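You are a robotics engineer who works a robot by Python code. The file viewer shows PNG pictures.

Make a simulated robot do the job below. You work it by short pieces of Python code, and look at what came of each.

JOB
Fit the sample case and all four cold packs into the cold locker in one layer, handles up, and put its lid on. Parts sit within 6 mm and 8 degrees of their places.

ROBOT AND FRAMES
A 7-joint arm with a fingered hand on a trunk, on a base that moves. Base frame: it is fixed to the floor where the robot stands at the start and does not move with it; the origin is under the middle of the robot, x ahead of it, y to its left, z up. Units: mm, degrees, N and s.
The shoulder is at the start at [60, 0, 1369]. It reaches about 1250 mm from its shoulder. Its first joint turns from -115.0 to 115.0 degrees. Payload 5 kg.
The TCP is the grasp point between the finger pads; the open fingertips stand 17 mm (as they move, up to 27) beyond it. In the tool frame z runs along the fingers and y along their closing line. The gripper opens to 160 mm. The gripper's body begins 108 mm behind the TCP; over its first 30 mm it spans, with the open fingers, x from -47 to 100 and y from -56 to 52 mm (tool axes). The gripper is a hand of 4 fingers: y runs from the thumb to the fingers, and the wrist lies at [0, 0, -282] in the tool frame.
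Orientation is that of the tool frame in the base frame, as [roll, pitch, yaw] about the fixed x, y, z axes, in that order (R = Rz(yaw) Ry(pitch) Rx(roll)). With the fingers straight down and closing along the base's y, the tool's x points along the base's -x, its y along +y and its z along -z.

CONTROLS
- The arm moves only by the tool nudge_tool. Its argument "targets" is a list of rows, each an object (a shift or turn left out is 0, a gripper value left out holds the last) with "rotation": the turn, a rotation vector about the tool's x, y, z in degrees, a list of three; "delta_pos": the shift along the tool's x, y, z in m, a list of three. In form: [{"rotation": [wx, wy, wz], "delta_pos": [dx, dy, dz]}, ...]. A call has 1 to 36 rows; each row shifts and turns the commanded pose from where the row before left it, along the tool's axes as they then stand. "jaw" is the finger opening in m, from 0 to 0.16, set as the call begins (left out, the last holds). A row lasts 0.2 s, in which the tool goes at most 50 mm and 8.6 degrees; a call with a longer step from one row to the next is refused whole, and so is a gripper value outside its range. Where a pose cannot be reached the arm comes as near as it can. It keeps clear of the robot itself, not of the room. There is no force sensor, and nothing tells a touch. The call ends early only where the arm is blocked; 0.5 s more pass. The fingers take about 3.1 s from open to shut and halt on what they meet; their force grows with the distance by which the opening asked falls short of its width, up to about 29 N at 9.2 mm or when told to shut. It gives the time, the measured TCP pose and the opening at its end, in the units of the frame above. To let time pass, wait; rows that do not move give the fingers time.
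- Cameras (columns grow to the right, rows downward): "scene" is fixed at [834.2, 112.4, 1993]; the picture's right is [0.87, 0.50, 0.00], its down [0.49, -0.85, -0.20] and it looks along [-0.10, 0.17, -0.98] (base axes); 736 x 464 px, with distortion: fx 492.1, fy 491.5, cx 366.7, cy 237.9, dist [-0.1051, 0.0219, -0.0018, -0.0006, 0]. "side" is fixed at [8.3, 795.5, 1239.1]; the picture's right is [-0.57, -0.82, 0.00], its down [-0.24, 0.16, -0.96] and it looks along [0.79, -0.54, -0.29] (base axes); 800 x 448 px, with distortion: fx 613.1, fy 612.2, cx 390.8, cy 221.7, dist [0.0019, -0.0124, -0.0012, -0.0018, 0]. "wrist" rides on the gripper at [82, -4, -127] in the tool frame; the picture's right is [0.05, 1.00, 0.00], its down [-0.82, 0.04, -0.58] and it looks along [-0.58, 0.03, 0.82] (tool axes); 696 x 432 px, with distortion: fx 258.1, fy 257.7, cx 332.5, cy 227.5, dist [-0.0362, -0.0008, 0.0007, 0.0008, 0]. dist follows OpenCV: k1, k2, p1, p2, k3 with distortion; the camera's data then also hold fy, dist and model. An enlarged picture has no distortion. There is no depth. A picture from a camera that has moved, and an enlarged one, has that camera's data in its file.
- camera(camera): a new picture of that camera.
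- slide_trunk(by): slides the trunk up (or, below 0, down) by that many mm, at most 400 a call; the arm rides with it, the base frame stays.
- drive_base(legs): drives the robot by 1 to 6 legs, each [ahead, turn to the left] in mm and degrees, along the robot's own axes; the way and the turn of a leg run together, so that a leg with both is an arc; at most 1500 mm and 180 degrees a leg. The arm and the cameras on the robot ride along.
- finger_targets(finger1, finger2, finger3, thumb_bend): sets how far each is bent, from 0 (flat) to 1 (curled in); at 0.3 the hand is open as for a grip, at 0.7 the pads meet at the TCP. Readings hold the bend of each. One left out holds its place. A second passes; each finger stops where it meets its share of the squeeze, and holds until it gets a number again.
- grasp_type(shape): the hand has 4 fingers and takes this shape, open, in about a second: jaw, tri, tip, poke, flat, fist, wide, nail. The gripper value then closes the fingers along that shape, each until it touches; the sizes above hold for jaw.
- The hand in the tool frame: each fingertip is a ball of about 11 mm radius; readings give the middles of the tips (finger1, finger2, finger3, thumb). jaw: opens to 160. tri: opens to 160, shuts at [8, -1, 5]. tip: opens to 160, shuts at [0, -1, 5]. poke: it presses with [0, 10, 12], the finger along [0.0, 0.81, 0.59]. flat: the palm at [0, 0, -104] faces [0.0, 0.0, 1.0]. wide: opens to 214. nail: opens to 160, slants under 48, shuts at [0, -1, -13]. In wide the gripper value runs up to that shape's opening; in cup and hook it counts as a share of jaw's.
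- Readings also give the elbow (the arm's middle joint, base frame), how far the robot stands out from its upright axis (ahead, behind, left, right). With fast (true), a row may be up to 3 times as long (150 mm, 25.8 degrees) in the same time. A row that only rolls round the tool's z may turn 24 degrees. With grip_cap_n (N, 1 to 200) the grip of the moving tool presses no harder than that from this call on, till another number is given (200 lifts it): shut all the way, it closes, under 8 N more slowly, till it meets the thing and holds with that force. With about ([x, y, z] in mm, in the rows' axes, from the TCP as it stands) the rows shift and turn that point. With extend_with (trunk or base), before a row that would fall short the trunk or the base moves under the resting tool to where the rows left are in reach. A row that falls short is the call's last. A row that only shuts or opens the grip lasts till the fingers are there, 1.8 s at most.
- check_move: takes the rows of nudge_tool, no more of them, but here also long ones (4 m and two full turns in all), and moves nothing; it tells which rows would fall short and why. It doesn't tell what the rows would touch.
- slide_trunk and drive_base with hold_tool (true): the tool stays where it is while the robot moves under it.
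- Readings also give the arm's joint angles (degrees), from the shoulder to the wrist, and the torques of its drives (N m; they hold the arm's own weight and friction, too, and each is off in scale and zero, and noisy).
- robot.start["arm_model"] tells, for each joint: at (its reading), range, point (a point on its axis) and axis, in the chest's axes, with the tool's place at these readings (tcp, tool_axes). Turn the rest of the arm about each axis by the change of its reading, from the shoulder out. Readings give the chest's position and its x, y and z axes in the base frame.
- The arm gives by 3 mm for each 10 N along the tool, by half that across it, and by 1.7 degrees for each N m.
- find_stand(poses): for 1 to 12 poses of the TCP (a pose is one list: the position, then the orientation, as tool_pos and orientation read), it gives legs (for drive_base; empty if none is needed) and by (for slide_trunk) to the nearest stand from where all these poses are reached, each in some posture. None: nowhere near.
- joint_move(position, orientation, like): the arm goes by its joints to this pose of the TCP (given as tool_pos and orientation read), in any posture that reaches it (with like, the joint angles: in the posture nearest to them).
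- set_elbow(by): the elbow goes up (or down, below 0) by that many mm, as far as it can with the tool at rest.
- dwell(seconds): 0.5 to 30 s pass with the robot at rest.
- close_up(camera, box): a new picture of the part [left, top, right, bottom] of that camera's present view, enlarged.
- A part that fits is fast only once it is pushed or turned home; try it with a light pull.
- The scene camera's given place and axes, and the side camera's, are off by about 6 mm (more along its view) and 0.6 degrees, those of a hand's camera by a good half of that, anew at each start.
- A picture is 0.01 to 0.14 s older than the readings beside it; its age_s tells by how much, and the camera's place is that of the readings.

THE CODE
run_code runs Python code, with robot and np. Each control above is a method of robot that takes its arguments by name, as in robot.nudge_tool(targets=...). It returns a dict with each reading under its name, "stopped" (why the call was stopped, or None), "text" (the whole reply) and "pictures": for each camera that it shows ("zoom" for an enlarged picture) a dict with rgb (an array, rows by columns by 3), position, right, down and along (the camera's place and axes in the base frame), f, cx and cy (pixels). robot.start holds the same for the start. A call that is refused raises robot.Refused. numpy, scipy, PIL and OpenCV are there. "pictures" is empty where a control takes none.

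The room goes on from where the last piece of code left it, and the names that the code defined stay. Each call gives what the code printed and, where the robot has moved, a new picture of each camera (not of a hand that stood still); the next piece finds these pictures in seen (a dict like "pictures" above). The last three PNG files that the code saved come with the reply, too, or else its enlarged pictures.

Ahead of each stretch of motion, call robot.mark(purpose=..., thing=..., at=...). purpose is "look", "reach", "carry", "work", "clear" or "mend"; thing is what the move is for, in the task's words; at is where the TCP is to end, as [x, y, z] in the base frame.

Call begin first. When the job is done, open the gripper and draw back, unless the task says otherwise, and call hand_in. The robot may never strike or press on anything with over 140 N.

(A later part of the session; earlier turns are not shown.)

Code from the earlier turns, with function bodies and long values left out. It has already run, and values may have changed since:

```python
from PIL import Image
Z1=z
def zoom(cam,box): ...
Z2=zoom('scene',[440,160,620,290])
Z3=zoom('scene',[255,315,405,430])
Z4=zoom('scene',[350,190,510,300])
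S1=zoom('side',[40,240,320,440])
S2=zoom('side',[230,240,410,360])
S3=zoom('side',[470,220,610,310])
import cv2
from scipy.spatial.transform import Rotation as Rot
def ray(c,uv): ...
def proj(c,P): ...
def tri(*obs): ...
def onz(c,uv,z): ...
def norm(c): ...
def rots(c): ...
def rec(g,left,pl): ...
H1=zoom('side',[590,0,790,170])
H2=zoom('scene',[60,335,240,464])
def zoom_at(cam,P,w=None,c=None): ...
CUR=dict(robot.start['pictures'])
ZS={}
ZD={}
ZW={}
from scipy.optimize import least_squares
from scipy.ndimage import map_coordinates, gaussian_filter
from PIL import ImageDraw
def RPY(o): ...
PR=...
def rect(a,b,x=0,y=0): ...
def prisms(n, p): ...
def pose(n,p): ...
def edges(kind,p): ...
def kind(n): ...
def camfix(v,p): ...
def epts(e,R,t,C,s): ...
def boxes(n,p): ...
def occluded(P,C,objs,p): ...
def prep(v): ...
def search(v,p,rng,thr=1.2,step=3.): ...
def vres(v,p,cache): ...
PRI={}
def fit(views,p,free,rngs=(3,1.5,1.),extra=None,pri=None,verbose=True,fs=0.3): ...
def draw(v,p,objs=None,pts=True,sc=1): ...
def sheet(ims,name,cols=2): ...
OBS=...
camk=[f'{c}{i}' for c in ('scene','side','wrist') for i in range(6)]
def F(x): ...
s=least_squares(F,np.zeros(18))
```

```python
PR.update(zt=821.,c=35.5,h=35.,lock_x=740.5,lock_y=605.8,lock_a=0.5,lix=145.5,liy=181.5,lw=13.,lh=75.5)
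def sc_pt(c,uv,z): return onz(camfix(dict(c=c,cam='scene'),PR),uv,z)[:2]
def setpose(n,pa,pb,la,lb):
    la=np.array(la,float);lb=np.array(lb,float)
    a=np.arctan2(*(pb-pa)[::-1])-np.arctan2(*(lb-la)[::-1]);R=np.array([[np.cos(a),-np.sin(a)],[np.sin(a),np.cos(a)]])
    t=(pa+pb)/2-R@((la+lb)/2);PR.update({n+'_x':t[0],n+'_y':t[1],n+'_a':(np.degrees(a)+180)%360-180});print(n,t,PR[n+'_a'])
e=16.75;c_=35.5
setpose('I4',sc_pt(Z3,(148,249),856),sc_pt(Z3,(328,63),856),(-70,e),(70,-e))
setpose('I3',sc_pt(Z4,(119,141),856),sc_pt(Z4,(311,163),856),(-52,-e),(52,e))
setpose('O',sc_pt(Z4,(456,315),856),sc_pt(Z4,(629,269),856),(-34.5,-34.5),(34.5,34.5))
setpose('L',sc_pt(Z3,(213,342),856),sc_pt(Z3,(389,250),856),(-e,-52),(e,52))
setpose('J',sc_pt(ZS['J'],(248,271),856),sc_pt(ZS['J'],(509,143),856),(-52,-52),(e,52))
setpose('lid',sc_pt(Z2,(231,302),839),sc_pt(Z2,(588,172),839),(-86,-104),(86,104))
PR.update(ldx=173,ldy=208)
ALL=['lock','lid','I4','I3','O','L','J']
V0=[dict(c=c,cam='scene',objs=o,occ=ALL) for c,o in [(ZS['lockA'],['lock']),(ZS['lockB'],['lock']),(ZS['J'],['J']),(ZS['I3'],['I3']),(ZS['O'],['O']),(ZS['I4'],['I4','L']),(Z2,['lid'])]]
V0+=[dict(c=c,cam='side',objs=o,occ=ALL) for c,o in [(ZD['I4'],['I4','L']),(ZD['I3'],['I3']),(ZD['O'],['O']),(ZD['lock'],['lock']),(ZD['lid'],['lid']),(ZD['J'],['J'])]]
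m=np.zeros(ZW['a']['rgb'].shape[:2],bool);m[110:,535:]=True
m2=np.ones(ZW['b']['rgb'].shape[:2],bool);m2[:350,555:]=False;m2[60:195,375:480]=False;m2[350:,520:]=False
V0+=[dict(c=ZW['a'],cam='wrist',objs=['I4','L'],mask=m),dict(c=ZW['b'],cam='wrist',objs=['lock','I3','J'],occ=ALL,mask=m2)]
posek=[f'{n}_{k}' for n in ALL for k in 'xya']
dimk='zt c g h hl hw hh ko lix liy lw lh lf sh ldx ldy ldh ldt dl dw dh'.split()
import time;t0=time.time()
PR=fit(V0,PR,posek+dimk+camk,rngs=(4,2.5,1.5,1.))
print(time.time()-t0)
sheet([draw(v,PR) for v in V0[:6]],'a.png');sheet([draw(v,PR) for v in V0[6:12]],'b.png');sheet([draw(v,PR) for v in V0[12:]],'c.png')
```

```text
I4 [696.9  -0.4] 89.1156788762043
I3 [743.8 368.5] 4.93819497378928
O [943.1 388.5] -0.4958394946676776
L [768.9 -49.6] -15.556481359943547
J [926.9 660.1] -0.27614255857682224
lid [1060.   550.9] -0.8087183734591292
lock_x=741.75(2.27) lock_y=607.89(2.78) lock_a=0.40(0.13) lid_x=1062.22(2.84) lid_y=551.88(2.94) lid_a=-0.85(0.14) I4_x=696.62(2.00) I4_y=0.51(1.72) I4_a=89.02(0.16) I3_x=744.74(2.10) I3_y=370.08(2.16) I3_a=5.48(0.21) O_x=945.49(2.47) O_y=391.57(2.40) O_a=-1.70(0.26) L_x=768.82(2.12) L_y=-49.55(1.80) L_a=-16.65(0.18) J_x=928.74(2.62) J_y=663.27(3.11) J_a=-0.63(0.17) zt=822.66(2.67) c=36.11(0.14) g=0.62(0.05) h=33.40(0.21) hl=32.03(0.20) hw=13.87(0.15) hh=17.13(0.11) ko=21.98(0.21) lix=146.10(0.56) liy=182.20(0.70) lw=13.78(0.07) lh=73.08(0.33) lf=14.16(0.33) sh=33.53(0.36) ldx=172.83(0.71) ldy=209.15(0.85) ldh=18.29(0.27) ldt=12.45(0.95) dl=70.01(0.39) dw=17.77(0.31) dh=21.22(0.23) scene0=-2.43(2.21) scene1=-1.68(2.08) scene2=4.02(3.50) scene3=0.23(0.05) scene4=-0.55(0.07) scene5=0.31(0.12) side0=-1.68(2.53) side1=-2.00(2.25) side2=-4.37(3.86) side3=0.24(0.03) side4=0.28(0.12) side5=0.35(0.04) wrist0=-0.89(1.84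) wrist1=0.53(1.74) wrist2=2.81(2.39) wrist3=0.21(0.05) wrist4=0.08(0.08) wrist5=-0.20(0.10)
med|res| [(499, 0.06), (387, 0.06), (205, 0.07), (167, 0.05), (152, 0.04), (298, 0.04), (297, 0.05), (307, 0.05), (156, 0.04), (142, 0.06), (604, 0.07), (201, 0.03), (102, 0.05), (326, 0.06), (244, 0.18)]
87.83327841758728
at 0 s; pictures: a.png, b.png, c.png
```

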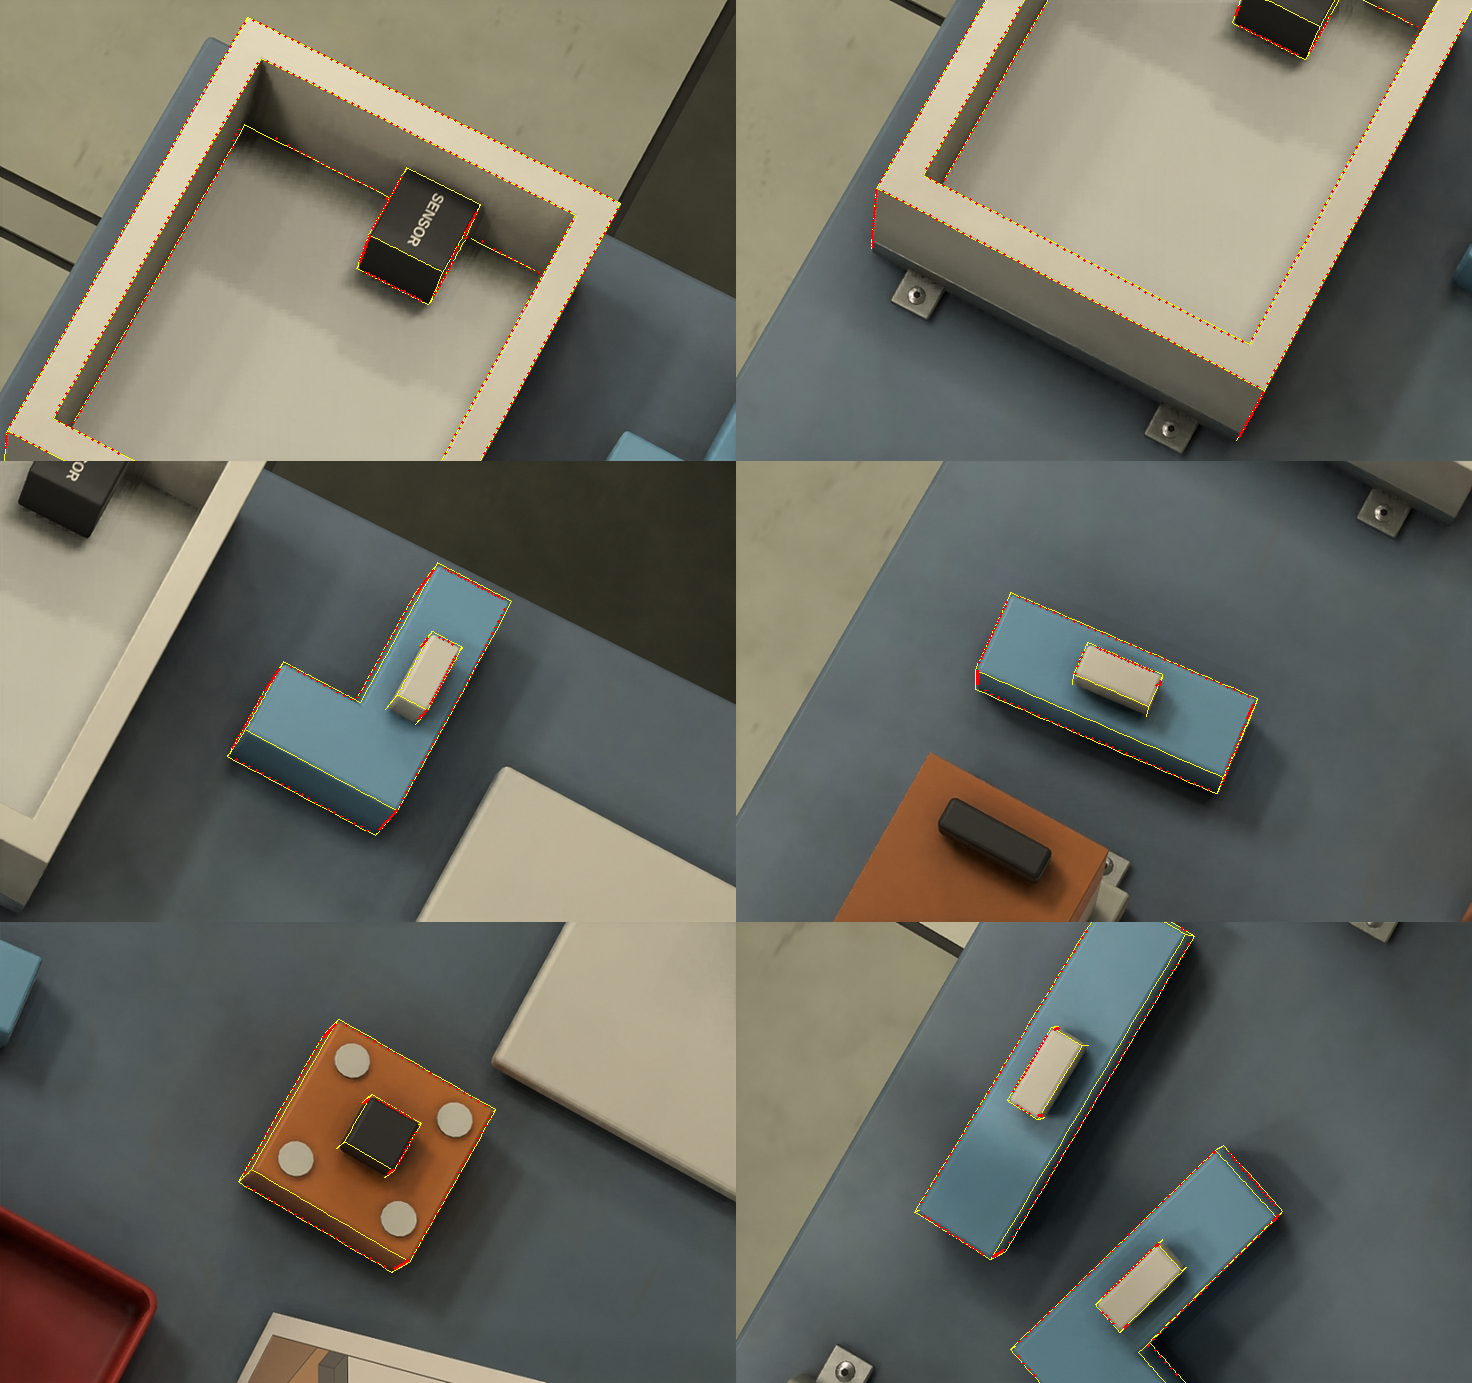

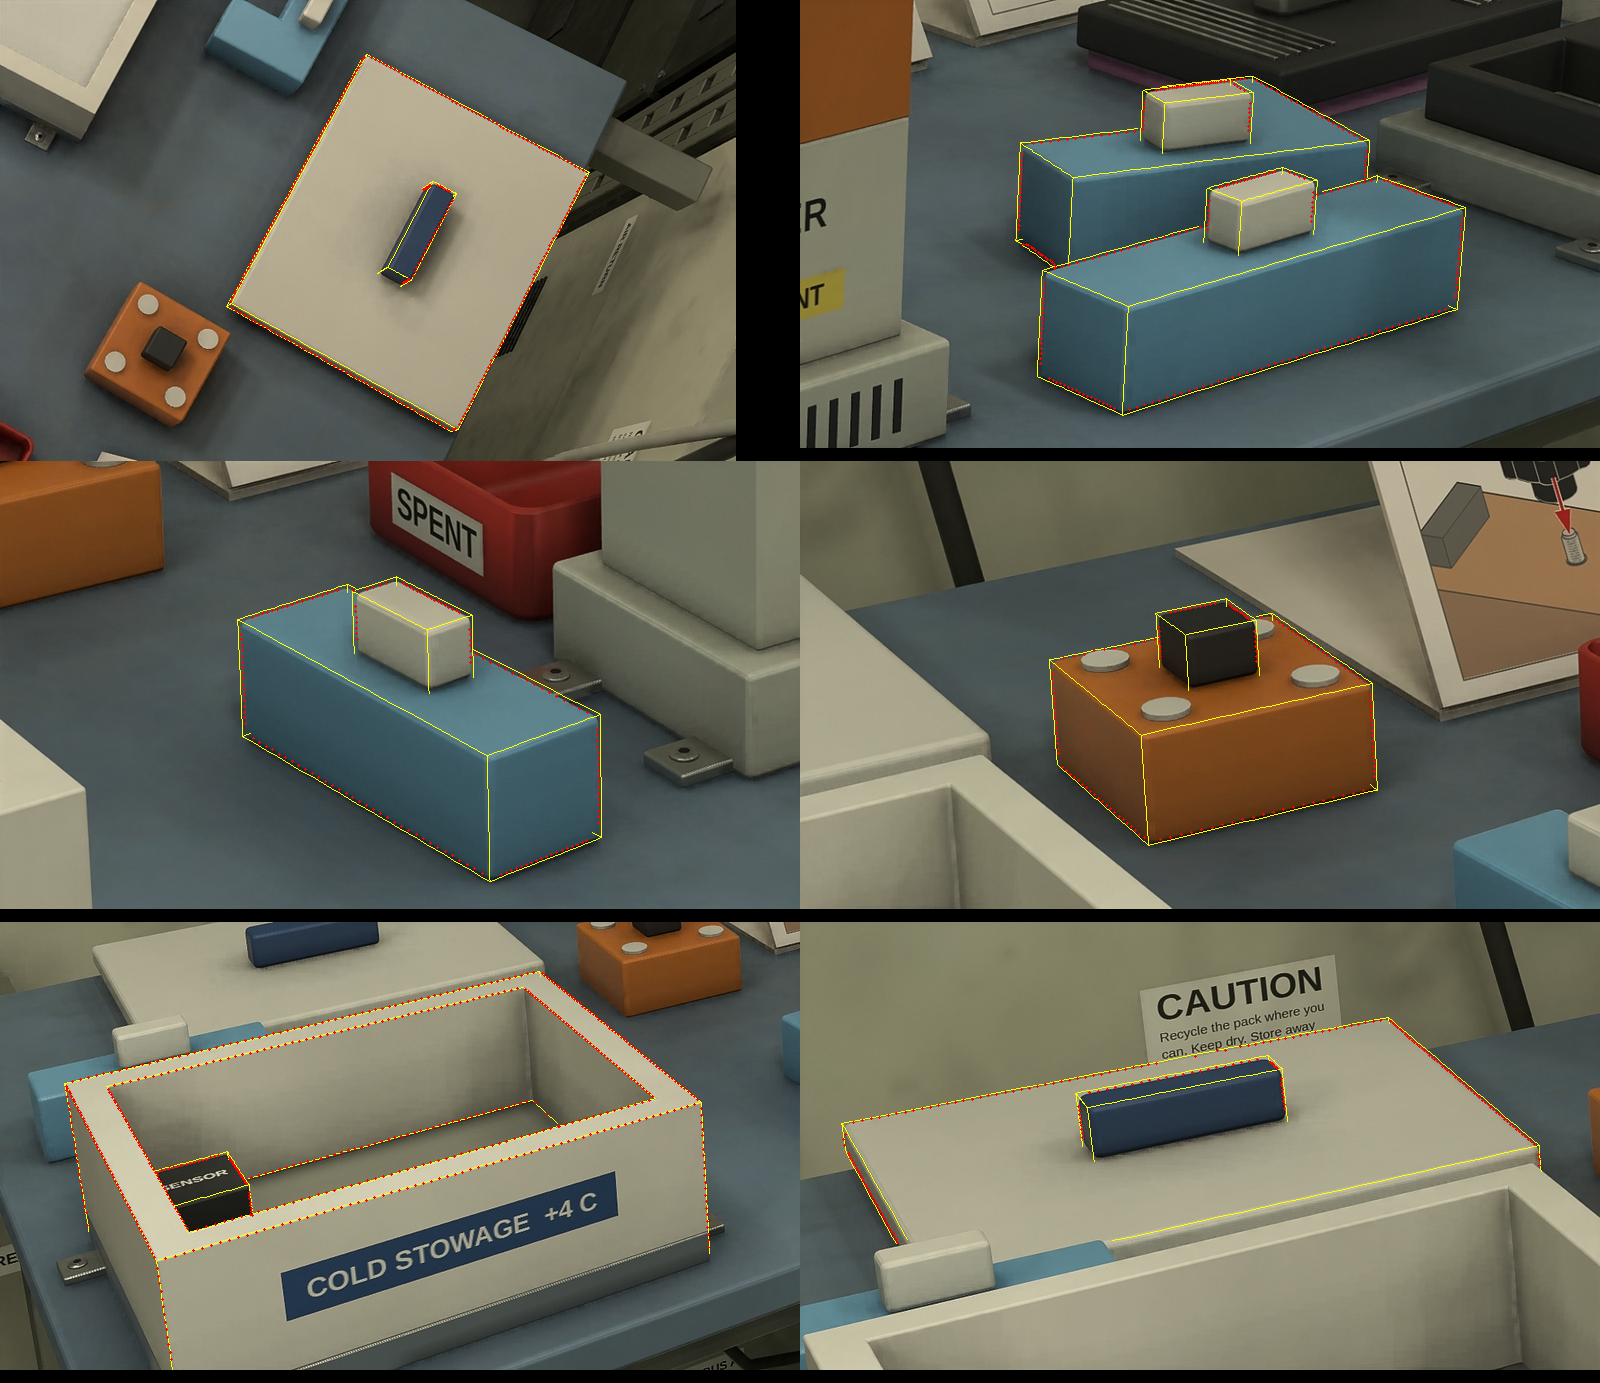

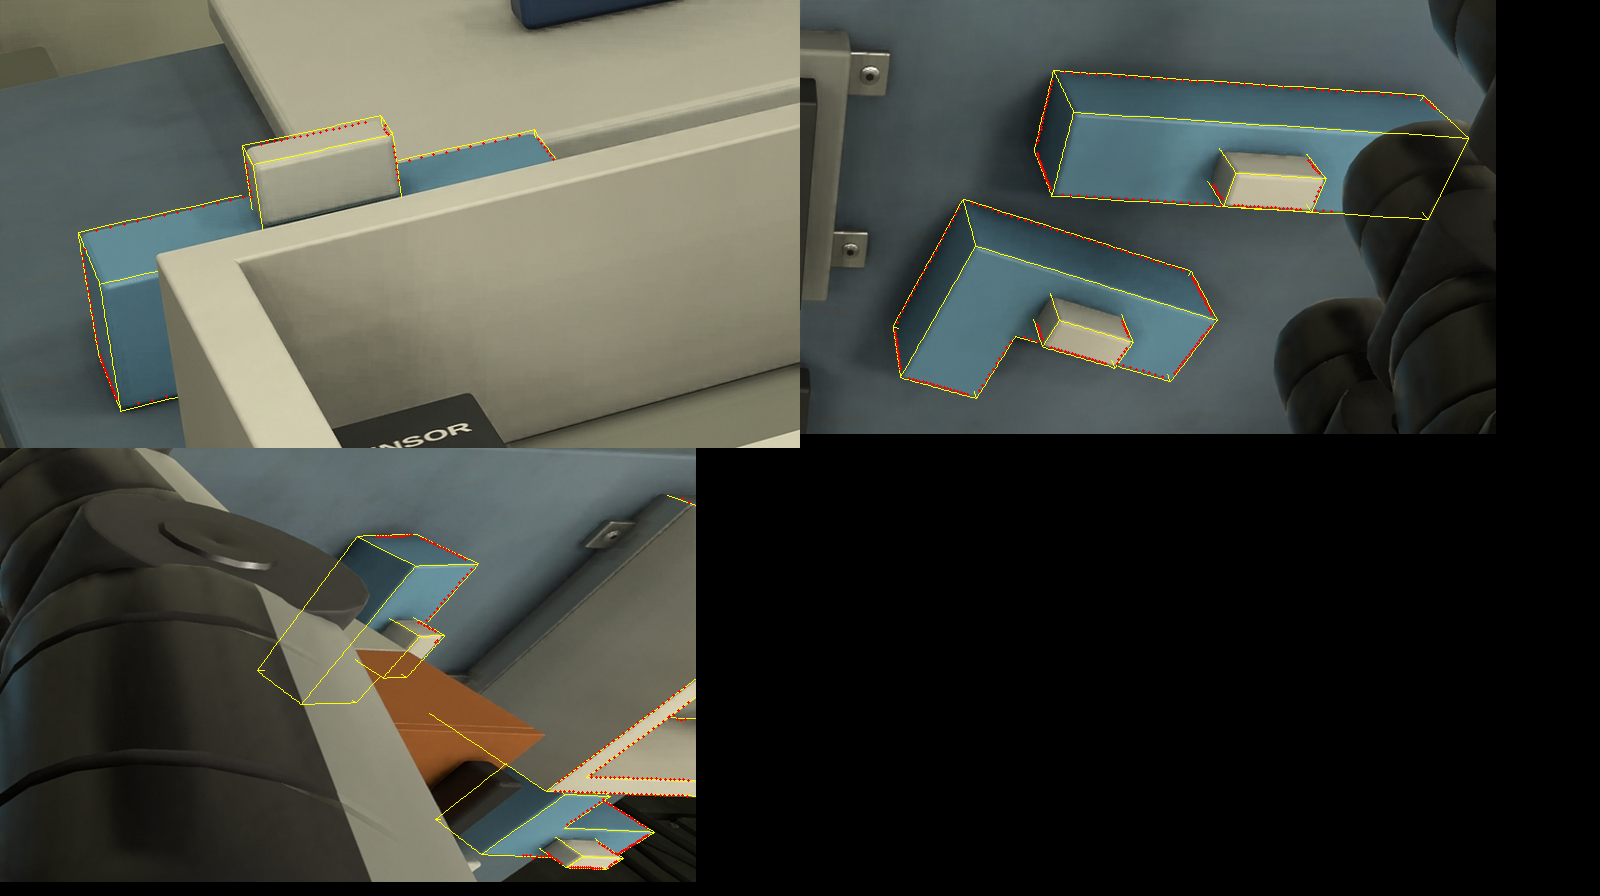

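```python
SC=lambda c:camfix(dict(c=c,cam='scene'),PR); SD=lambda c:camfix(dict(c=c,cam='side'),PR); WR=lambda c:camfix(dict(c=c,cam='wrist'),PR)
sc0,sd0,wr0=SC(CUR['scene']),SD(CUR['side']),WR(CUR['wrist'])
print('scrubber top corners')
for a,b in [((362,238),(402,230)),((392,255),(374,215)),((326,304),(479,213))]:
    print(*tri((sc0,a),(sd0,b)))
print('knob',*tri((sc0,(359,277)),(sd0,(428,198))))
print('block',*tri((sc0,(373,250)),(sd0,(397,212))))
print('board top-left',*tri((sc0,(551,313)),(sd0,(270,126))))
print('board bottom-left',*tri((sc0,(457,290)),(sd0,(313,277))))
for uv in [(245,103),(527,122)]: print('leg',onz(wr0,uv,0))
for uv in [(183,95),(113,60),(35,316),(352,3),(487,43)]: print('floor thing',onz(sc0,uv,0))
for uv in [(388,157),(300,313),(215,450)]: print('table edge',onz(sc0,uv,822))
print('bin',onz(sd0,(600,436),0))
print('jar',onz(sc0,(382,380),900))
print('hand block',*tri((SC(H2),(420,378)),(SD(H1),(392,135))))
print('hand cam',*tri((SC(H2),(153,215)),(SD(H1),(633,143))))
for a,b in [((503,78),(410,405)),((547,105),(362,400)),((593,132),(320,392))]: print('tip',*tri((SC(H2),a),(SD(H1),b)))
A1=zoom('side',[350,180,520,330]);A2=zoom('scene',[310,225,450,345])
```

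```text
scrubber top corners
[707.8 288.4 974.3] [0.1, 0.1]
[781.5 287.7 980.4] [1.4, 1.4]
[711.8 130.9 973.8] [0.3, 0.3]
knob [ 745.7  210.2 1003.9] [0.2, 0.2]
block [741.8 273.9 992.1] [0.6, 0.6]
board top-left [1093.8  316.8 1089.3] [0.2, 0.2]
board bottom-left [948.2 314.8 828.7] [0.2, 0.2]
leg [ 710.9 -552.5    0. ]
leg [711.5 703.2   0. ]
floor thing [-443.3  631.6    0. ]
floor thing [-852.1  621.7   -0. ]
floor thing [-446.5 -519.3    0. ]
floor thing [ -12.3 1415.3   -0. ]
floor thing [ 635.6 1535.4   -0. ]
table edge [642.9 527.8 822. ]
table edge [651.6  84.9 822. ]
table edge [ 642.4 -284.2  822. ]
bin [1026.6 -746.5    0. ]
jar [891.2  50.6 900. ]
hand block [ 635.7 -183.2 1225.3] [0.1, 0.1]
hand cam [ 485.5 -187.7 1222.2] [0.2, 0.2]
tip [ 545.3  -88.9 1071.4] [1.3, 1.3]
tip [ 575.9  -88.5 1070.4] [0.3, 0.3]
tip [ 606.2  -88.3 1071.1] [1.1, 1.1]
at 0 s; pictures: 029_zoom.png, 030_zoom.png
```

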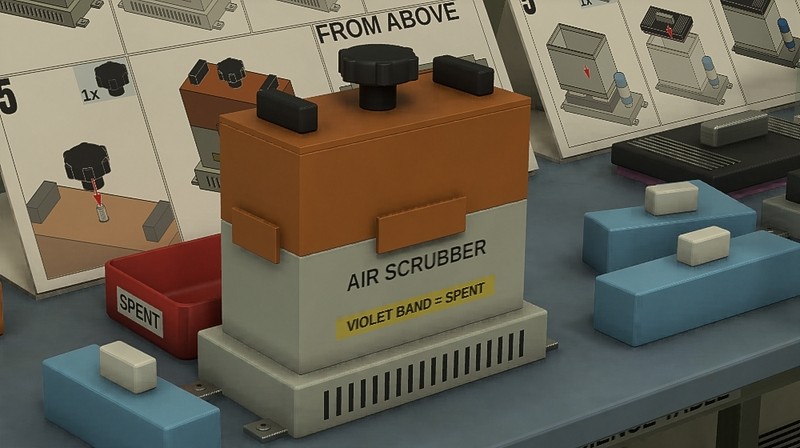

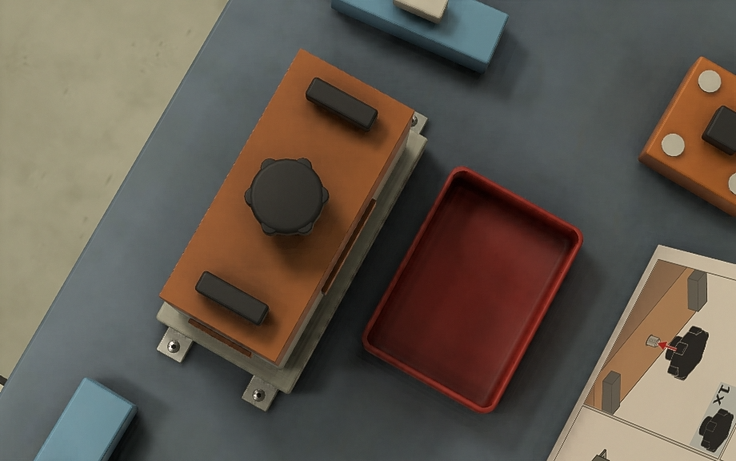

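```python
def show(r):
    print({k:r[k] for k in ('time','stopped','tool_pos','orientation','opening','fingertips','bend','joint angles','robot x, y, heading','chest position') if k in r})
robot.mark(purpose='reach',thing='short cold pack',at=[745,370,874])
r=robot.grasp_type(shape='tip');show(r)
r=robot.drive_base(legs=[[315,50]]);show(r);print(r['text']);LAST=r
```

```text
{'time': 0.9, 'stopped': None, 'tool_pos': [580.9, -184.4, 1079.0], 'orientation': [180.0, 0.0, 180.0], 'opening': 159.8, 'fingertips': [[30.2, 123.5, -14.0], [0.4, 90.3, 6.9], [-29.4, 122.7, -14.2], [-0.2, -93.0, 4.0]], 'bend': [0.04, 0.3, 0.04, 0.25], 'joint angles': [19.5, 34.5, 0.0, 120.5, 0.0, 25.0, -109.5], 'robot x, y, heading': [0.9, 0.5, -0.0], 'chest position': [-0.3, 0.9, 1372.9]}
{'time': 4.0, 'stopped': None, 'tool_pos': [794.5, 452.4, 1079.4], 'orientation': [-180.0, 0.0, -130.2], 'opening': 159.8, 'fingertips': [[30.1, 124.4, -14.4], [-0.2, 90.2, 6.0], [-30.8, 125.3, -14.6], [-0.2, -93.0, 4.0]], 'bend': [0.01, 0.3, 0.01, 0.3], 'joint angles': [19.5, 34.5, 0.1, 120.5, -0.1, 25.0, -109.4], 'robot x, y, heading': [275.6, 127.3, 49.8], 'chest position': [279.7, 128.0, 1372.8]}
time: 4.0
tool_pos: [794.5, 452.4, 1079.4]
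orientation: [-180.0, 0.0, -130.2]
opening: 159.8
shape: tip
bend: [0.01, 0.3, 0.01, 0.3]
fingertips: [[30.1, 124.4, -14.4], [-0.2, 90.2, 6.0], [-30.8, 125.3, -14.6], [-0.2, -93.0, 4.0]]
joint angles: [19.5, 34.5, 0.1, 120.5, -0.1, 25.0, -109.4]
joint torques: [0.11, -32.53, 0.85, -8.03, 0.29, 0.1, 0.07]
elbow: [591.9, 335.3, 1755.0]
trunk travel left (down, up): [-724.0, 266.0]
robot x, y, heading: [275.6, 127.3, 49.8]
stands out: [646.0, 310.0, 350.0, 350.0]
chest position: [279.7, 128.0, 1372.8]
chest axes: [[0.6471, 0.7624, -0.0003], [-0.7624, 0.6471, 0.0], [0.0002, 0.0003, 1.0]]
at 4 s; pictures: scene, wrist, side
```

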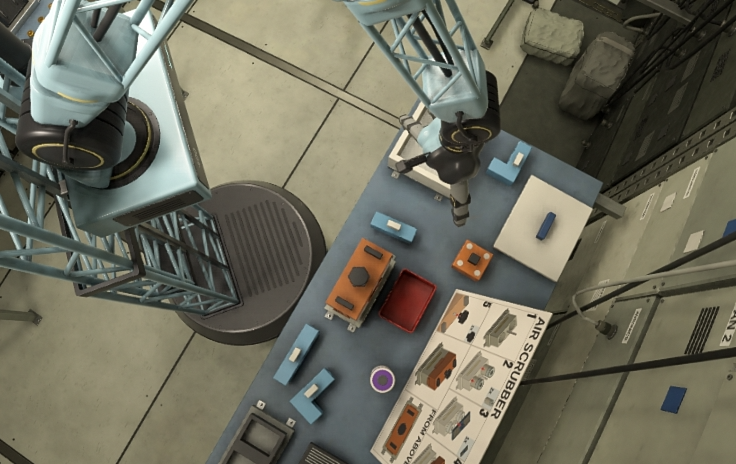

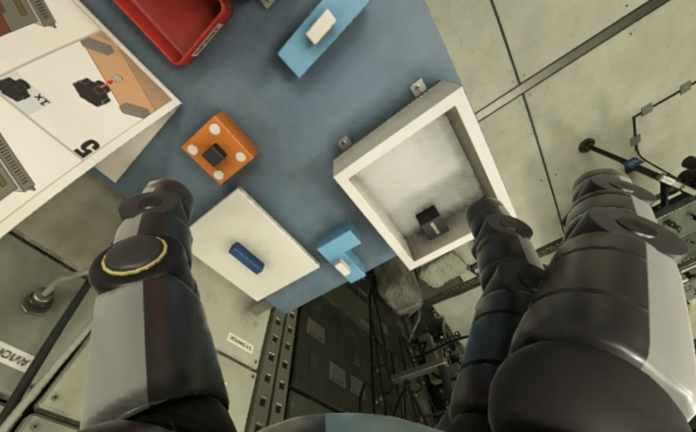

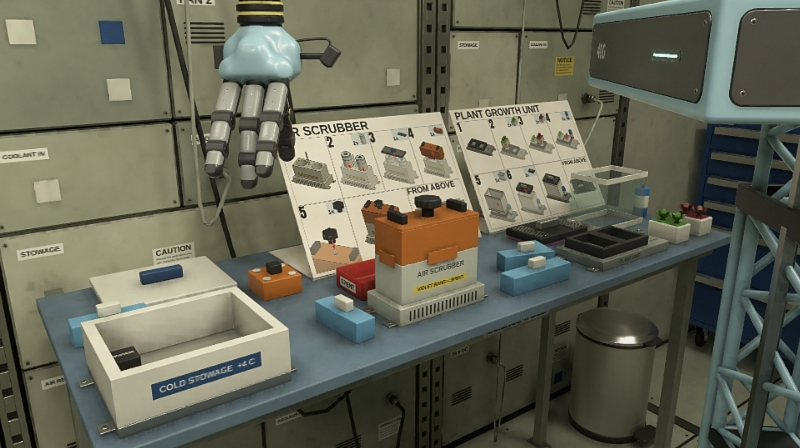

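```python
CUR=dict(seen)
def fit(views,p,free,rngs=(3,1.5,1.),extra=None,pri=None,verbose=True,fs=0.3,its=4,new=None):
    p=dict(p);pri={**PRI,**(pri or {})};p0=dict(p);nf=len(free)
    def rel(v,k):
        if k[:-1] in('scene','side','wrist'): return k[:-1]==v['cam']
        if k.startswith('st:'): return k[:-1]==v.get('st')
        if '_' in k: return k.rsplit('_',1)[0] in v['objs']
        return True
    for rng in rngs:
        for v in views:
            if rng and (new is None or any(v is w for w in new)): search(v,p,rng)
        f_s=max(fs,rng/4)
        for it in range(its):
            A=np.zeros((nf,nf));b=np.zeros(nf)
            for v in views:
                r=vres(v,p,{})
                if not len(r): continue
                idx=[i for i,k in enumerate(free) if rel(v,k)];J=np.zeros((len(r),len(idx)))
                for j,i in enumerate(idx):
                    q=dict(p);q[free[i]]+=1e-3;J[:,j]=(vres(v,q,{})-r)/1e-3
                w=1/(1+(r/f_s)**2)/0.5**2*v.get('w',1)
                A[np.ix_(idx,idx)]+=J.T@(J*w[:,None]);b[idx]-=J.T@(w*r)
            for i,k in enumerate(free):
                m,s=pri.get(k,(p0[k],20.));A[i,i]+=1/s**2;b[i]-=(p[k]-m)/s**2
            if extra:
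                r=extra(p);J=np.zeros((len(r),nf))
                for i,k in enumerate(free):
                    q=dict(p);q[k]+=1e-3;J[:,i]=(extra(q)-r)/1e-3
                A+=J.T@J;b-=J.T@r
            dx=np.linalg.solve(A,b)
            for i,k in enumerate(free): p[k]=float(p[k]+dx[i])
            if np.abs(dx).max()<0.01: break
    sd=np.sqrt(np.diag(np.linalg.inv(A)))
    if verbose:
        print(' '.join(f'{k}={p[k]:.2f}({d:.2f})' for k,d in zip(free,sd)))
        print('med|res|',[(len(r),round(float(np.median(np.abs(r))),2)) for r in (vres(v,p,{}) for v in views) if len(r)])
    return p
def station(name,st=0.4,sr=0.06):
    s='st:'+name+':'
    for i in range(6): PR[f'{s}{i}']=0.;PRI[f'{s}{i}']=(0.,st if i<3 else sr)
    STK.extend(f'{s}{i}' for i in range(6));return s
STK=[]
s0=station('0')
for v in V0[-2:]: v['st']=s0
s1=station('1')
wa=zoom('wrist',[310,70,520,280]);wb=zoom('wrist',[170,100,370,310]);wc=zoom('wrist',[260,0,390,85])
def darkmask(c,th=62,grow=7,minarea=4000):
    g=gaussian_filter(c['rgb'].astype(float).max(2),2)<th
    n,lab,st,_=cv2.connectedComponentsWithStats(g.astype(np.uint8))
    m=np.isin(lab,[i for i in range(1,n) if st[i,4]>minarea])
    return cv2.dilate(m.astype(np.uint8),np.ones((2*grow+1,)*2,np.uint8))>0
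V1=[dict(c=wa,cam='wrist',objs=['lock','J'],occ=ALL,st=s1),dict(c=wb,cam='wrist',objs=['O','lid','J'],occ=ALL,st=s1),dict(c=wc,cam='wrist',objs=['I3'],st=s1)]
tmp=station('tmp',5,0.5);STK=STK[:-6]
for v in V1: v['st']=tmp
q=fit(V1,PR,[f'{tmp}{i}' for i in range(6)],rngs=(7,4,2,1))
sheet([draw(v,q) for v in V1],'a.png')
for v in V1: v['st']=s1
t0=time.time()
PR=fit(V0+V1,PR,posek+dimk+camk+STK,rngs=(0,),its=5);print(time.time()-t0)
```

```text
st:tmp:0=3.35(0.12) st:tmp:1=3.49(0.15) st:tmp:2=2.74(0.04) st:tmp:3=0.09(0.02) st:tmp:4=0.18(0.01) st:tmp:5=-0.07(0.01)
med|res| [(865, 0.12), (641, 0.1), (142, 0.06)]
lock_x=743.14(1.73) lock_y=603.25(1.57) lock_a=0.35(0.11) lid_x=1061.59(2.42) lid_y=547.16(2.04) lid_a=-0.90(0.11) I4_x=697.64(1.78) I4_y=-0.34(1.50) I4_a=88.95(0.12) I3_x=745.83(1.70) I3_y=366.98(1.41) I3_a=5.39(0.12) O_x=945.45(2.15) O_y=388.07(1.75) O_a=-1.70(0.14) L_x=769.32(1.96) L_y=-50.16(1.65) L_a=-16.74(0.13) J_x=929.02(2.15) J_y=658.04(1.93) J_a=-0.63(0.12) zt=824.48(2.50) c=35.88(0.09) g=0.62(0.02) h=33.24(0.13) hl=31.75(0.12) hw=13.83(0.08) hh=17.02(0.07) ko=21.77(0.10) lix=145.19(0.35) liy=181.05(0.44) lw=13.68(0.04) lh=72.66(0.20) lf=13.89(0.19) sh=33.58(0.21) ldx=171.73(0.45) ldy=207.94(0.52) ldh=18.07(0.15) ldt=11.53(0.34) dl=69.55(0.22) dw=17.64(0.17) dh=21.14(0.13) scene0=-2.52(1.92) scene1=0.43(1.61) scene2=8.89(2.65) scene3=0.20(0.03) scene4=-0.56(0.04) scene5=0.38(0.11) side0=-1.37(1.18) side1=-3.63(2.12) side2=3.57(1.24) side3=0.23(0.01) side4=0.36(0.10) side5=0.36(0.03) wrist0=-0.49(1.53) wrist1=2.20(1.53) wrist2=4.75(2.19) wrist3=0.28(0.05) wrist4=0.14(0.07) wrist5=-0.17(0.09) st:0:0=-0.11(0.40) st:0:1=0.07(0.36) st:0:2=-0.10(0.33) st:0:3=-0.02(0.04) st:0:4=-0.07(0.04) st:0:5=0.03(0.04) st:1:0=0.09(0.39) st:1:1=0.01(0.36) st:1:2=0.16(0.33) st:1:3=0.04(0.04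) st:1:4=0.08(0.04) st:1:5=-0.04(0.04)
med|res| [(499, 0.06), (387, 0.05), (205, 0.07), (167, 0.04), (152, 0.05), (298, 0.06), (297, 0.08), (307, 0.05), (156, 0.03), (142, 0.07), (604, 0.12), (201, 0.03), (102, 0.06), (326, 0.06), (244, 0.19), (865, 0.11), (641, 0.05), (142, 0.05)]
13.288673400878906
at 4 s; pictures: a.png
```

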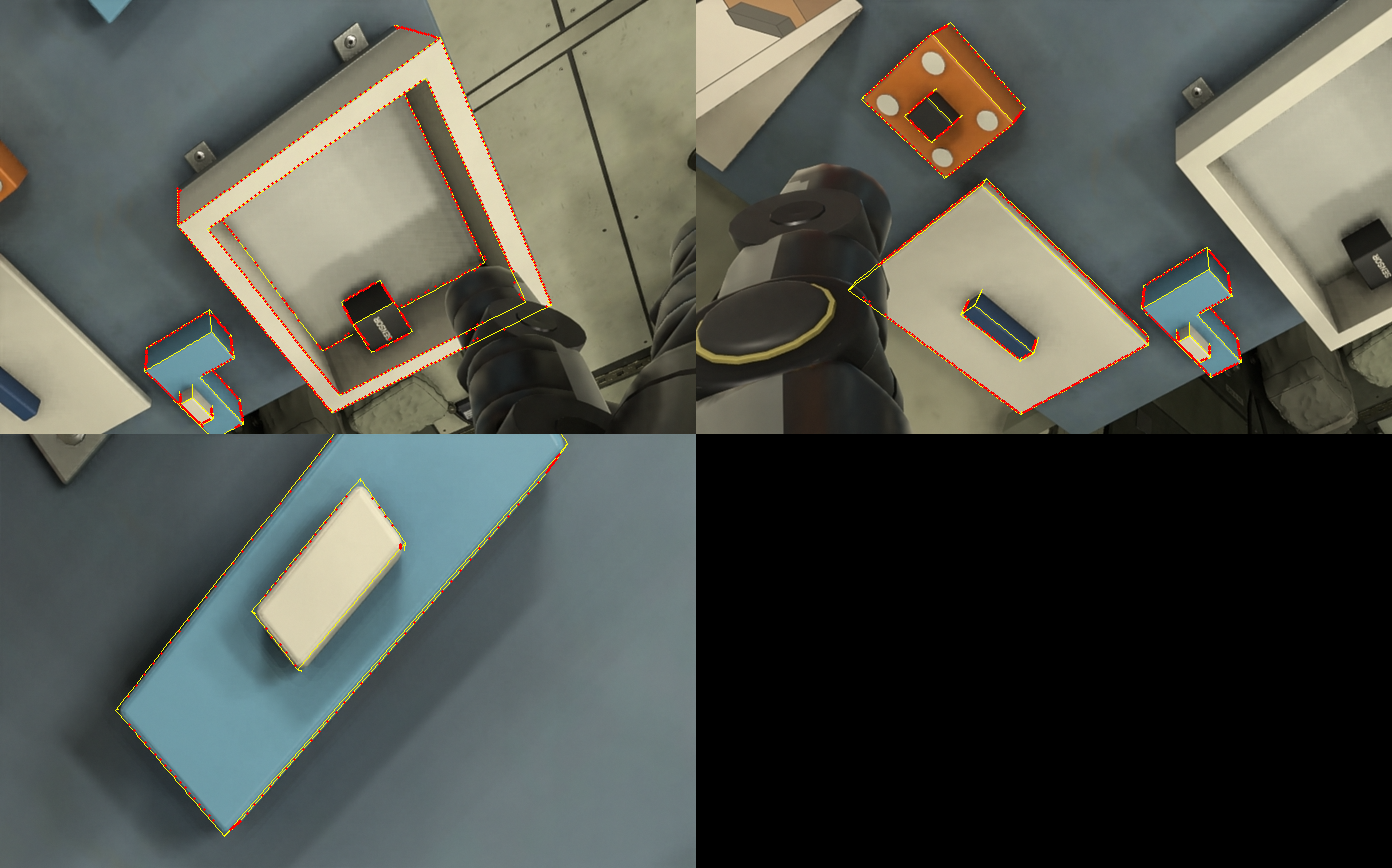

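```python
def Rphi(phi):
    a=np.radians(phi);y=np.array([np.cos(a),np.sin(a),0]);z=np.array([0,0,-1.]);return np.stack([np.cross(y,z),y,z],1)
def curpose():
    return np.array(LAST['tool_pos'],float),RPY(LAST['orientation'])
def phi_of(R): return np.degrees(np.arctan2(R[1,1],R[0,1]))
def plan(wps,vmax=45.,wmax=8.,acc=18.,blend=40.,vend=None):
    # wps: list of (pos, yaw-turn from start in deg, [vmax of the stretch]); the last may carry a full rotation
    p0,R0=curpose()
    P=[np.array([*p0,0.])]+[np.array([*w[0],w[1]],float) for w in wps];V=[w[2] if len(w)>2 and w[2] else vmax for w in wps]
    pts=[P[0]];vs=[V[0]]
    def line(a,b,v):
        for t in np.linspace(0,1,60)[1:]: pts.append(a+(b-a)*t);vs.append(v)
    cur=P[0]
    for i in range(1,len(P)):
        if i<len(P)-1:
            l1=np.linalg.norm((P[i]-P[i-1])[:3]);l2=np.linalg.norm((P[i+1]-P[i])[:3])
            b=wps[i-1][3] if len(wps[i-1])>3 else blend
            a=P[i]+(P[i-1]-P[i])*min(b/max(l1,1e-6),0.5);c=P[i]+(P[i+1]-P[i])*min(b/max(l2,1e-6),0.5)
            line(cur,a,V[i-1])
            for t in np.linspace(0,1,40)[1:]: pts.append((1-t)**2*a+2*t*(1-t)*P[i]+t*t*c);vs.append(V[i-1]*(1-t)+V[i]*t)
            cur=c
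        else: line(cur,P[i],V[i-1])
    pts=np.array(pts);vs=np.array(vs);d=np.diff(pts,axis=0)
    dl=np.linalg.norm(d[:,:3],axis=1);da=np.abs(d[:,3]);ds=np.maximum(np.maximum(dl,da*vmax/wmax),1e-9)
    vlim=np.minimum(ds/np.maximum(np.maximum(dl/vs[1:],da/wmax),1e-12),max(vmax,vs.max()))
    v=np.concatenate([[0],vlim]);v[-1]=0
    for i in range(1,len(v)): v[i]=min(v[i],np.sqrt(v[i-1]**2+2*acc*ds[i-1]))
    for i in range(len(v)-2,-1,-1): v[i]=min(v[i],np.sqrt(v[i+1]**2+2*acc*ds[i]))
    T=np.concatenate([[0],np.cumsum(ds/np.maximum((v[1:]+v[:-1])/2,1e-6))]);n=max(1,int(np.ceil(T[-1])))
    tt=np.linspace(0,T[-1],n+1);return np.stack([np.interp(tt,T,pts[:,k]) for k in range(4)],1)
def rows_for(Q,Rend=None):
    p0,R0=curpose();Rs=[Rot.from_euler('z',q[3],degrees=True).as_matrix()@R0 for q in Q]
    if Rend is not None:
        cv=Rot.from_matrix(Rs[-1].T@Rend).as_rotvec();n=len(Q)-1
        Rs=[R@Rot.from_rotvec(cv*min(1,i/max(1,0.7*n))).as_matrix() for i,R in enumerate(Rs)]
    return [dict(rotation=np.degrees(Rot.from_matrix(Rs[i].T@Rs[i+1]).as_rotvec()).tolist(),delta_pos=(Rs[i].T@(Q[i+1,:3]-Q[i,:3])/1000).tolist()) for i in range(len(Q)-1)]
LOG=[]
def go(wps,Rend=None,dry=False,jaw=None,cap=None,pad=0,**kw):
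    global LAST
    Q=plan(wps,**kw);rows=rows_for(Q,Rend)+[dict(delta_pos=[0,0,0])]*pad
    if dry:
        print(Q);print(robot.check_move(targets=rows[:36])['text']);return Q
    for i in range(0,len(rows),36):
        a=dict(targets=rows[i:i+36])
        if jaw is not None and i==0: a['jaw']=jaw
        if cap is not None and i==0: a['grip_cap_n']=cap
        r=robot.nudge_tool(**a);LAST=r;LOG.append(r)
        if r['stopped']: break
    print('rows',len(rows),'aim',Q[-1,:3],'phi now %.2f'%phi_of(curpose()[1]));show(r);return r
def turn_to(phi,near=0):
    d=phi-phi_of(curpose()[1]);return (d-near+180)%360-180+near
d=turn_to(PR['I3_a']);print(d)
tgt=[PR['I3_x'],PR['I3_y'],925]
wps=[([760,395,1010],d*0.8),([tgt[0],tgt[1],965],d),(tgt,d,25)]
go(wps,Rphi(PR['I3_a']),dry=True)
r=go(wps,Rphi(PR['I3_a']),jaw=0.048)
```

```text
-134.4069653791838
[[ 794.5  452.4 1079.4    0. ]
 [ 794.   451.5 1078.3   -1.6]
 [ 792.5  449.  1075.3   -6.4]
 [ 790.   445.  1070.4  -13.9]
 [ 787.5  440.7 1065.3  -21.9]
 [ 784.9  436.4 1060.1  -29.9]
 [ 782.3  432.2 1054.9  -37.9]
 [ 779.8  427.9 1049.8  -45.9]
 [ 777.2  423.7 1044.6  -53.8]
 [ 774.7  419.4 1039.5  -61.8]
 [ 772.1  415.1 1034.3  -69.8]
 [ 769.5  410.7 1028.8  -77.8]
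 [ 766.8  406.1 1022.9  -85.8]
 [ 764.   401.2 1016.6  -93.8]
 [ 761.1  396.1 1009.8 -101.7]
 [ 758.   390.6 1002.  -109.7]
 [ 754.5  384.1  992.4 -117.7]
 [ 750.4  376.1  978.8 -125.7]
 [ 746.6  368.6  958.8 -132.9]
 [ 745.8  367.   934.  -134.4]
 [ 745.8  367.   925.  -134.4]]
every row is in reach
fingertips at the last pose, as now bent (base frame): [[868.0, 408.0, 939.0], [836.0, 375.0, 918.0], [873.0, 349.0, 939.0], [654.0, 358.0, 919.0]]
rows 20 aim [745.8 367.  925. ] phi now 5.40
{'time': 9.0, 'stopped': None, 'tool_pos': [746.6, 367.0, 923.9], 'orientation': [-180.0, 0.1, 95.4], 'opening': 47.9, 'fingertips': [[30.2, 123.4, -12.7], [0.2, 33.5, 5.4], [-29.7, 123.2, -13.7], [-0.1, -36.5, 4.1]], 'bend': [0.02, 0.58, 0.02, 0.58], 'joint angles': [21.1, 49.6, -4.7, 128.2, 56.1, 4.2, -35.9], 'robot x, y, heading': [275.6, 127.3, 49.8], 'chest position': [279.8, 127.7, 1372.3]}
at 9 s; pictures: scene, wrist, side
```

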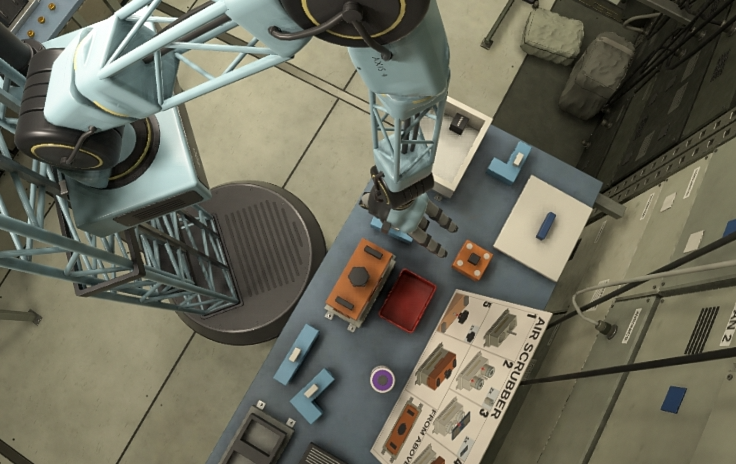

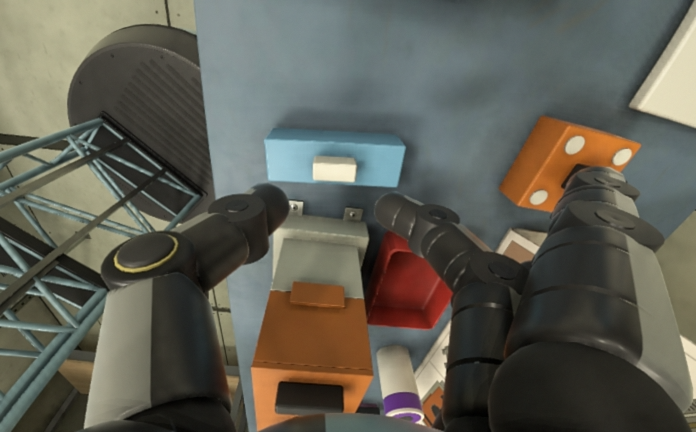

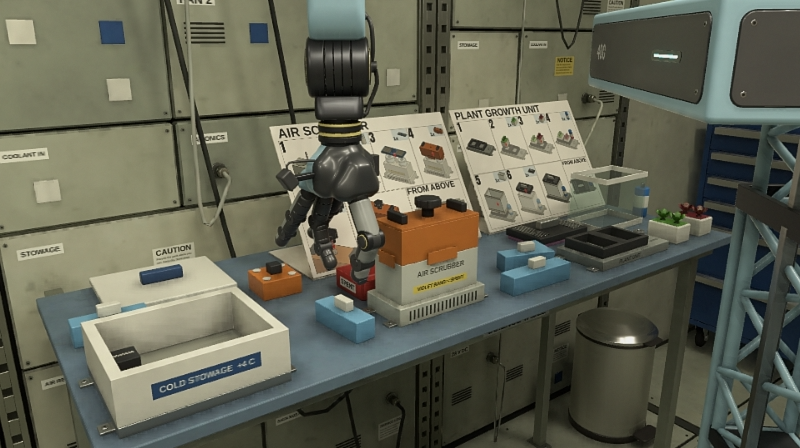

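```python
CUR=dict(seen)
s2=station('2')
wa=zoom('wrist',[245,110,425,222]);wb=zoom('wrist',[480,0,696,230]);wf=zoom('wrist',[150,150,530,330])
sf=zoom('side',[255,140,435,300])
V2=[dict(c=wa,cam='wrist',objs=['I3']),dict(c=wb,cam='wrist',objs=['O','lid'])]
def lockon(V,s,rngs=(6,3,1.5,1)):
    for v in V: v['st']=tmp
    q=fit(V,PR,[f'{tmp}{i}' for i in range(6)],rngs=rngs)
    for v in V: v['st']=tmp
    ims=[draw(v,q) for v in V]
    for v in V: v['st']=s
    return ims
ims=lockon(V2,s2)
for i in range(6): PRI[f'st:0:{i}']=(0,2. if i<3 else 0.15)
PR=fit(V0+V1+V2,PR,posek+dimk+camk+STK,rngs=(0,),its=5)
sheet(ims+[Image.fromarray(wf['rgb']),Image.fromarray(sf['rgb'])],'a.png')
```

```text
st:tmp:0=-3.28(0.23) st:tmp:1=2.09(0.40) st:tmp:2=3.32(0.22) st:tmp:3=-0.20(0.11) st:tmp:4=0.40(0.06) st:tmp:5=-0.19(0.03)
med|res| [(174, 0.08), (136, 0.45)]
lock_x=744.75(0.49) lock_y=605.24(0.55) lock_a=0.41(0.11) lid_x=1063.71(0.81) lid_y=549.45(0.76) lid_a=-0.83(0.11) I4_x=699.88(0.85) I4_y=0.77(0.95) I4_a=89.02(0.12) I3_x=747.73(0.34) I3_y=368.65(0.34) I3_a=5.48(0.12) O_x=947.56(0.55) O_y=389.99(0.51) O_a=-1.75(0.14) L_x=771.71(0.93) L_y=-49.05(1.05) L_a=-16.67(0.13) J_x=930.84(0.70) J_y=660.32(0.74) J_a=-0.58(0.12) zt=823.45(2.22) c=35.94(0.08) g=0.62(0.02) h=33.30(0.12) hl=31.80(0.11) hw=13.85(0.07) hh=17.05(0.06) ko=21.81(0.10) lix=145.38(0.32) liy=181.32(0.40) lw=13.70(0.04) lh=72.79(0.19) lf=13.94(0.19) sh=33.63(0.21) ldx=172.04(0.41) ldy=208.31(0.47) ldh=18.11(0.15) ldt=11.22(0.26) dl=69.64(0.21) dw=17.67(0.17) dh=21.19(0.12) scene0=-0.10(1.00) scene1=0.12(0.87) scene2=8.34(2.71) scene3=0.20(0.03) scene4=-0.56(0.04) scene5=0.31(0.11) side0=-2.76(1.60) side1=-3.10(2.03) side2=3.21(1.90) side3=0.23(0.01) side4=0.30(0.10) side5=0.35(0.03) wrist0=-0.90(0.33) wrist1=3.51(1.22)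 wrist2=7.10(1.71) wrist3=0.26(0.05) wrist4=0.29(0.08) wrist5=-0.28(0.09) st:0:0=0.83(1.35) st:0:1=0.21(1.00) st:0:2=-0.90(0.84) st:0:3=-0.01(0.06) st:0:4=-0.19(0.05) st:0:5=0.09(0.04) st:1:0=0.01(0.39) st:1:1=0.33(0.38) st:1:2=-0.35(0.35) st:1:3=0.05(0.05) st:1:4=-0.02(0.05) st:1:5=0.02(0.04) st:2:0=-0.07(0.40) st:2:1=-0.21(0.38) st:2:2=0.48(0.35) st:2:3=-0.02(0.06) st:2:4=0.08(0.05) st:2:5=-0.06(0.04)
med|res| [(499, 0.06), (387, 0.05), (205, 0.07), (167, 0.04), (152, 0.04), (298, 0.05), (297, 0.08), (307, 0.06), (156, 0.03), (142, 0.08), (604, 0.13), (201, 0.04), (102, 0.06), (326, 0.05), (244, 0.19), (865, 0.12), (641, 0.05), (142, 0.05), (174, 0.08), (136, 0.51)]
at 9 s; pictures: a.png
```

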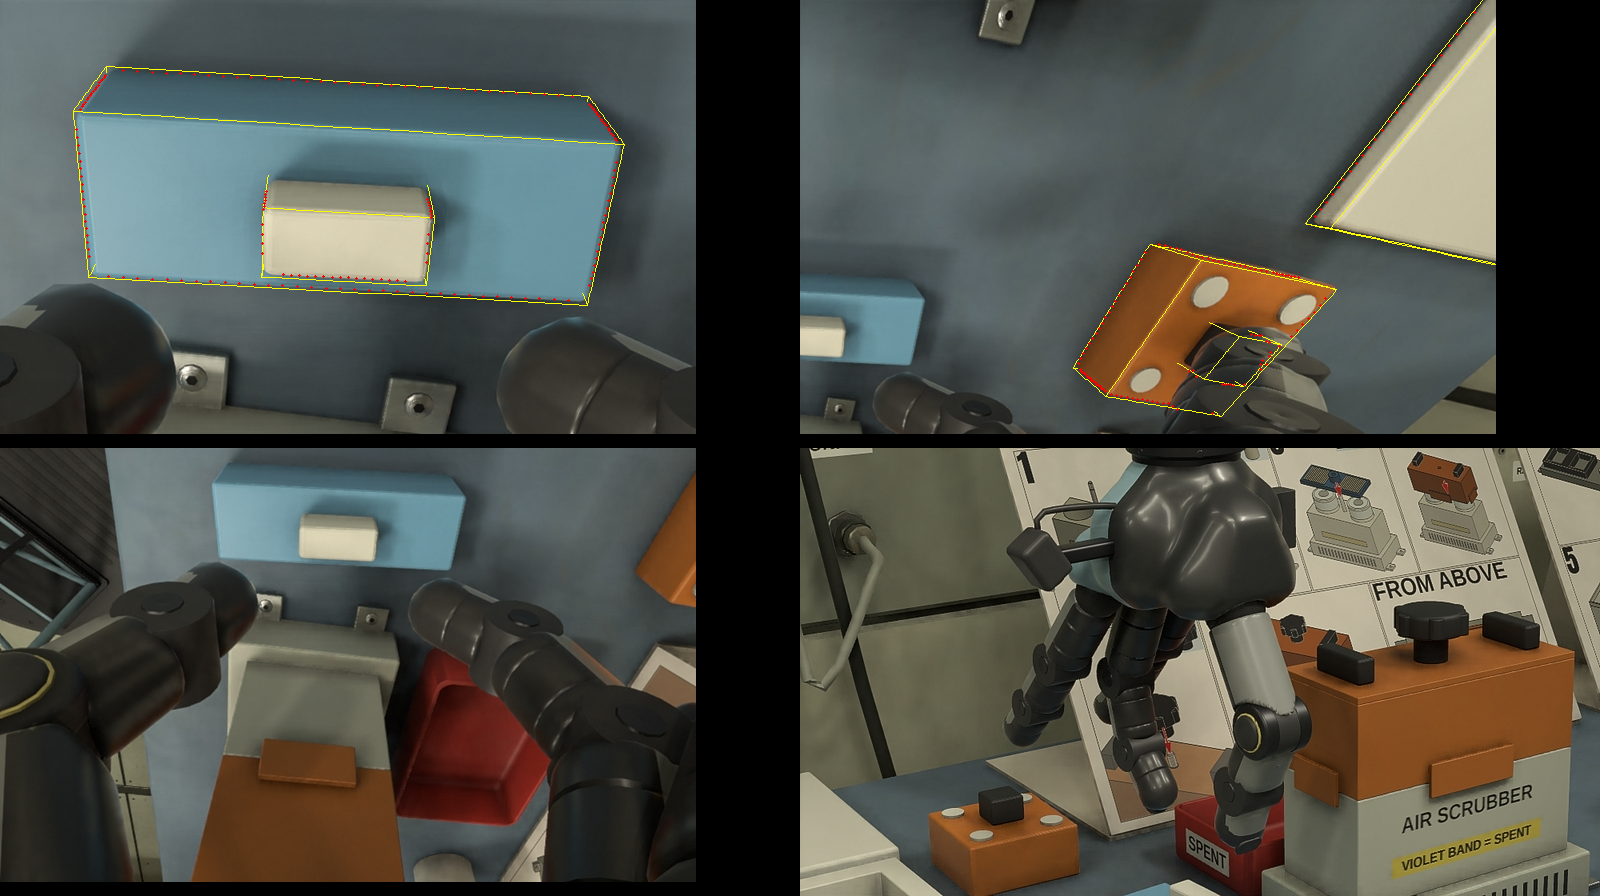

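```python
def tips_world(r=None):
    r=r or LAST;return np.array(r['fingertips'])@RPY(r['orientation']).T+np.array(r['tool_pos'])
def circ(c,P,rad):
    d=P-c['position'];L=np.linalg.norm(d);d/=L;a=np.cross(d,[0.3,0.5,0.1]);a/=np.linalg.norm(a);b=np.cross(d,a)
    t=np.linspace(0,2*np.pi,60);s=rad/L
    return proj(c,P-d*rad*s+rad*np.sqrt(1-s*s)*(np.cos(t)[:,None]*a+np.sin(t)[:,None]*b))
def drawtips(v,p,r=None,gain=1.8):
    c=camfix(v,p);im=Image.fromarray(np.clip(255*(v['c']['rgb']/255.)**(1/gain),0,255).astype(np.uint8));d=ImageDraw.Draw(im)
    for P,rad in zip(tips_world(r),(11,11,11,13)):
        d.line([tuple(x) for x in circ(c,P,rad)],fill=(0,255,0));u=proj(c,P)[0];d.ellipse([u[0]-2,u[1]-2,u[0]+2,u[1]+2],fill=(0,255,0))
    return im
wt=zoom('wrist',[350,170,500,290]);wt2=zoom('wrist',[160,165,320,275]);st_=zoom('side',[262,215,396,290]);ct=zoom('scene',[360,185,483,262])
R2=LAST
sheet([drawtips(dict(c=wt,cam='wrist',st=s2),PR),drawtips(dict(c=wt2,cam='wrist',st=s2),PR),drawtips(dict(c=st_,cam='side'),PR),drawtips(dict(c=ct,cam='scene'),PR)],'a.png')
```

```text
at 9 s; pictures: a.png
```

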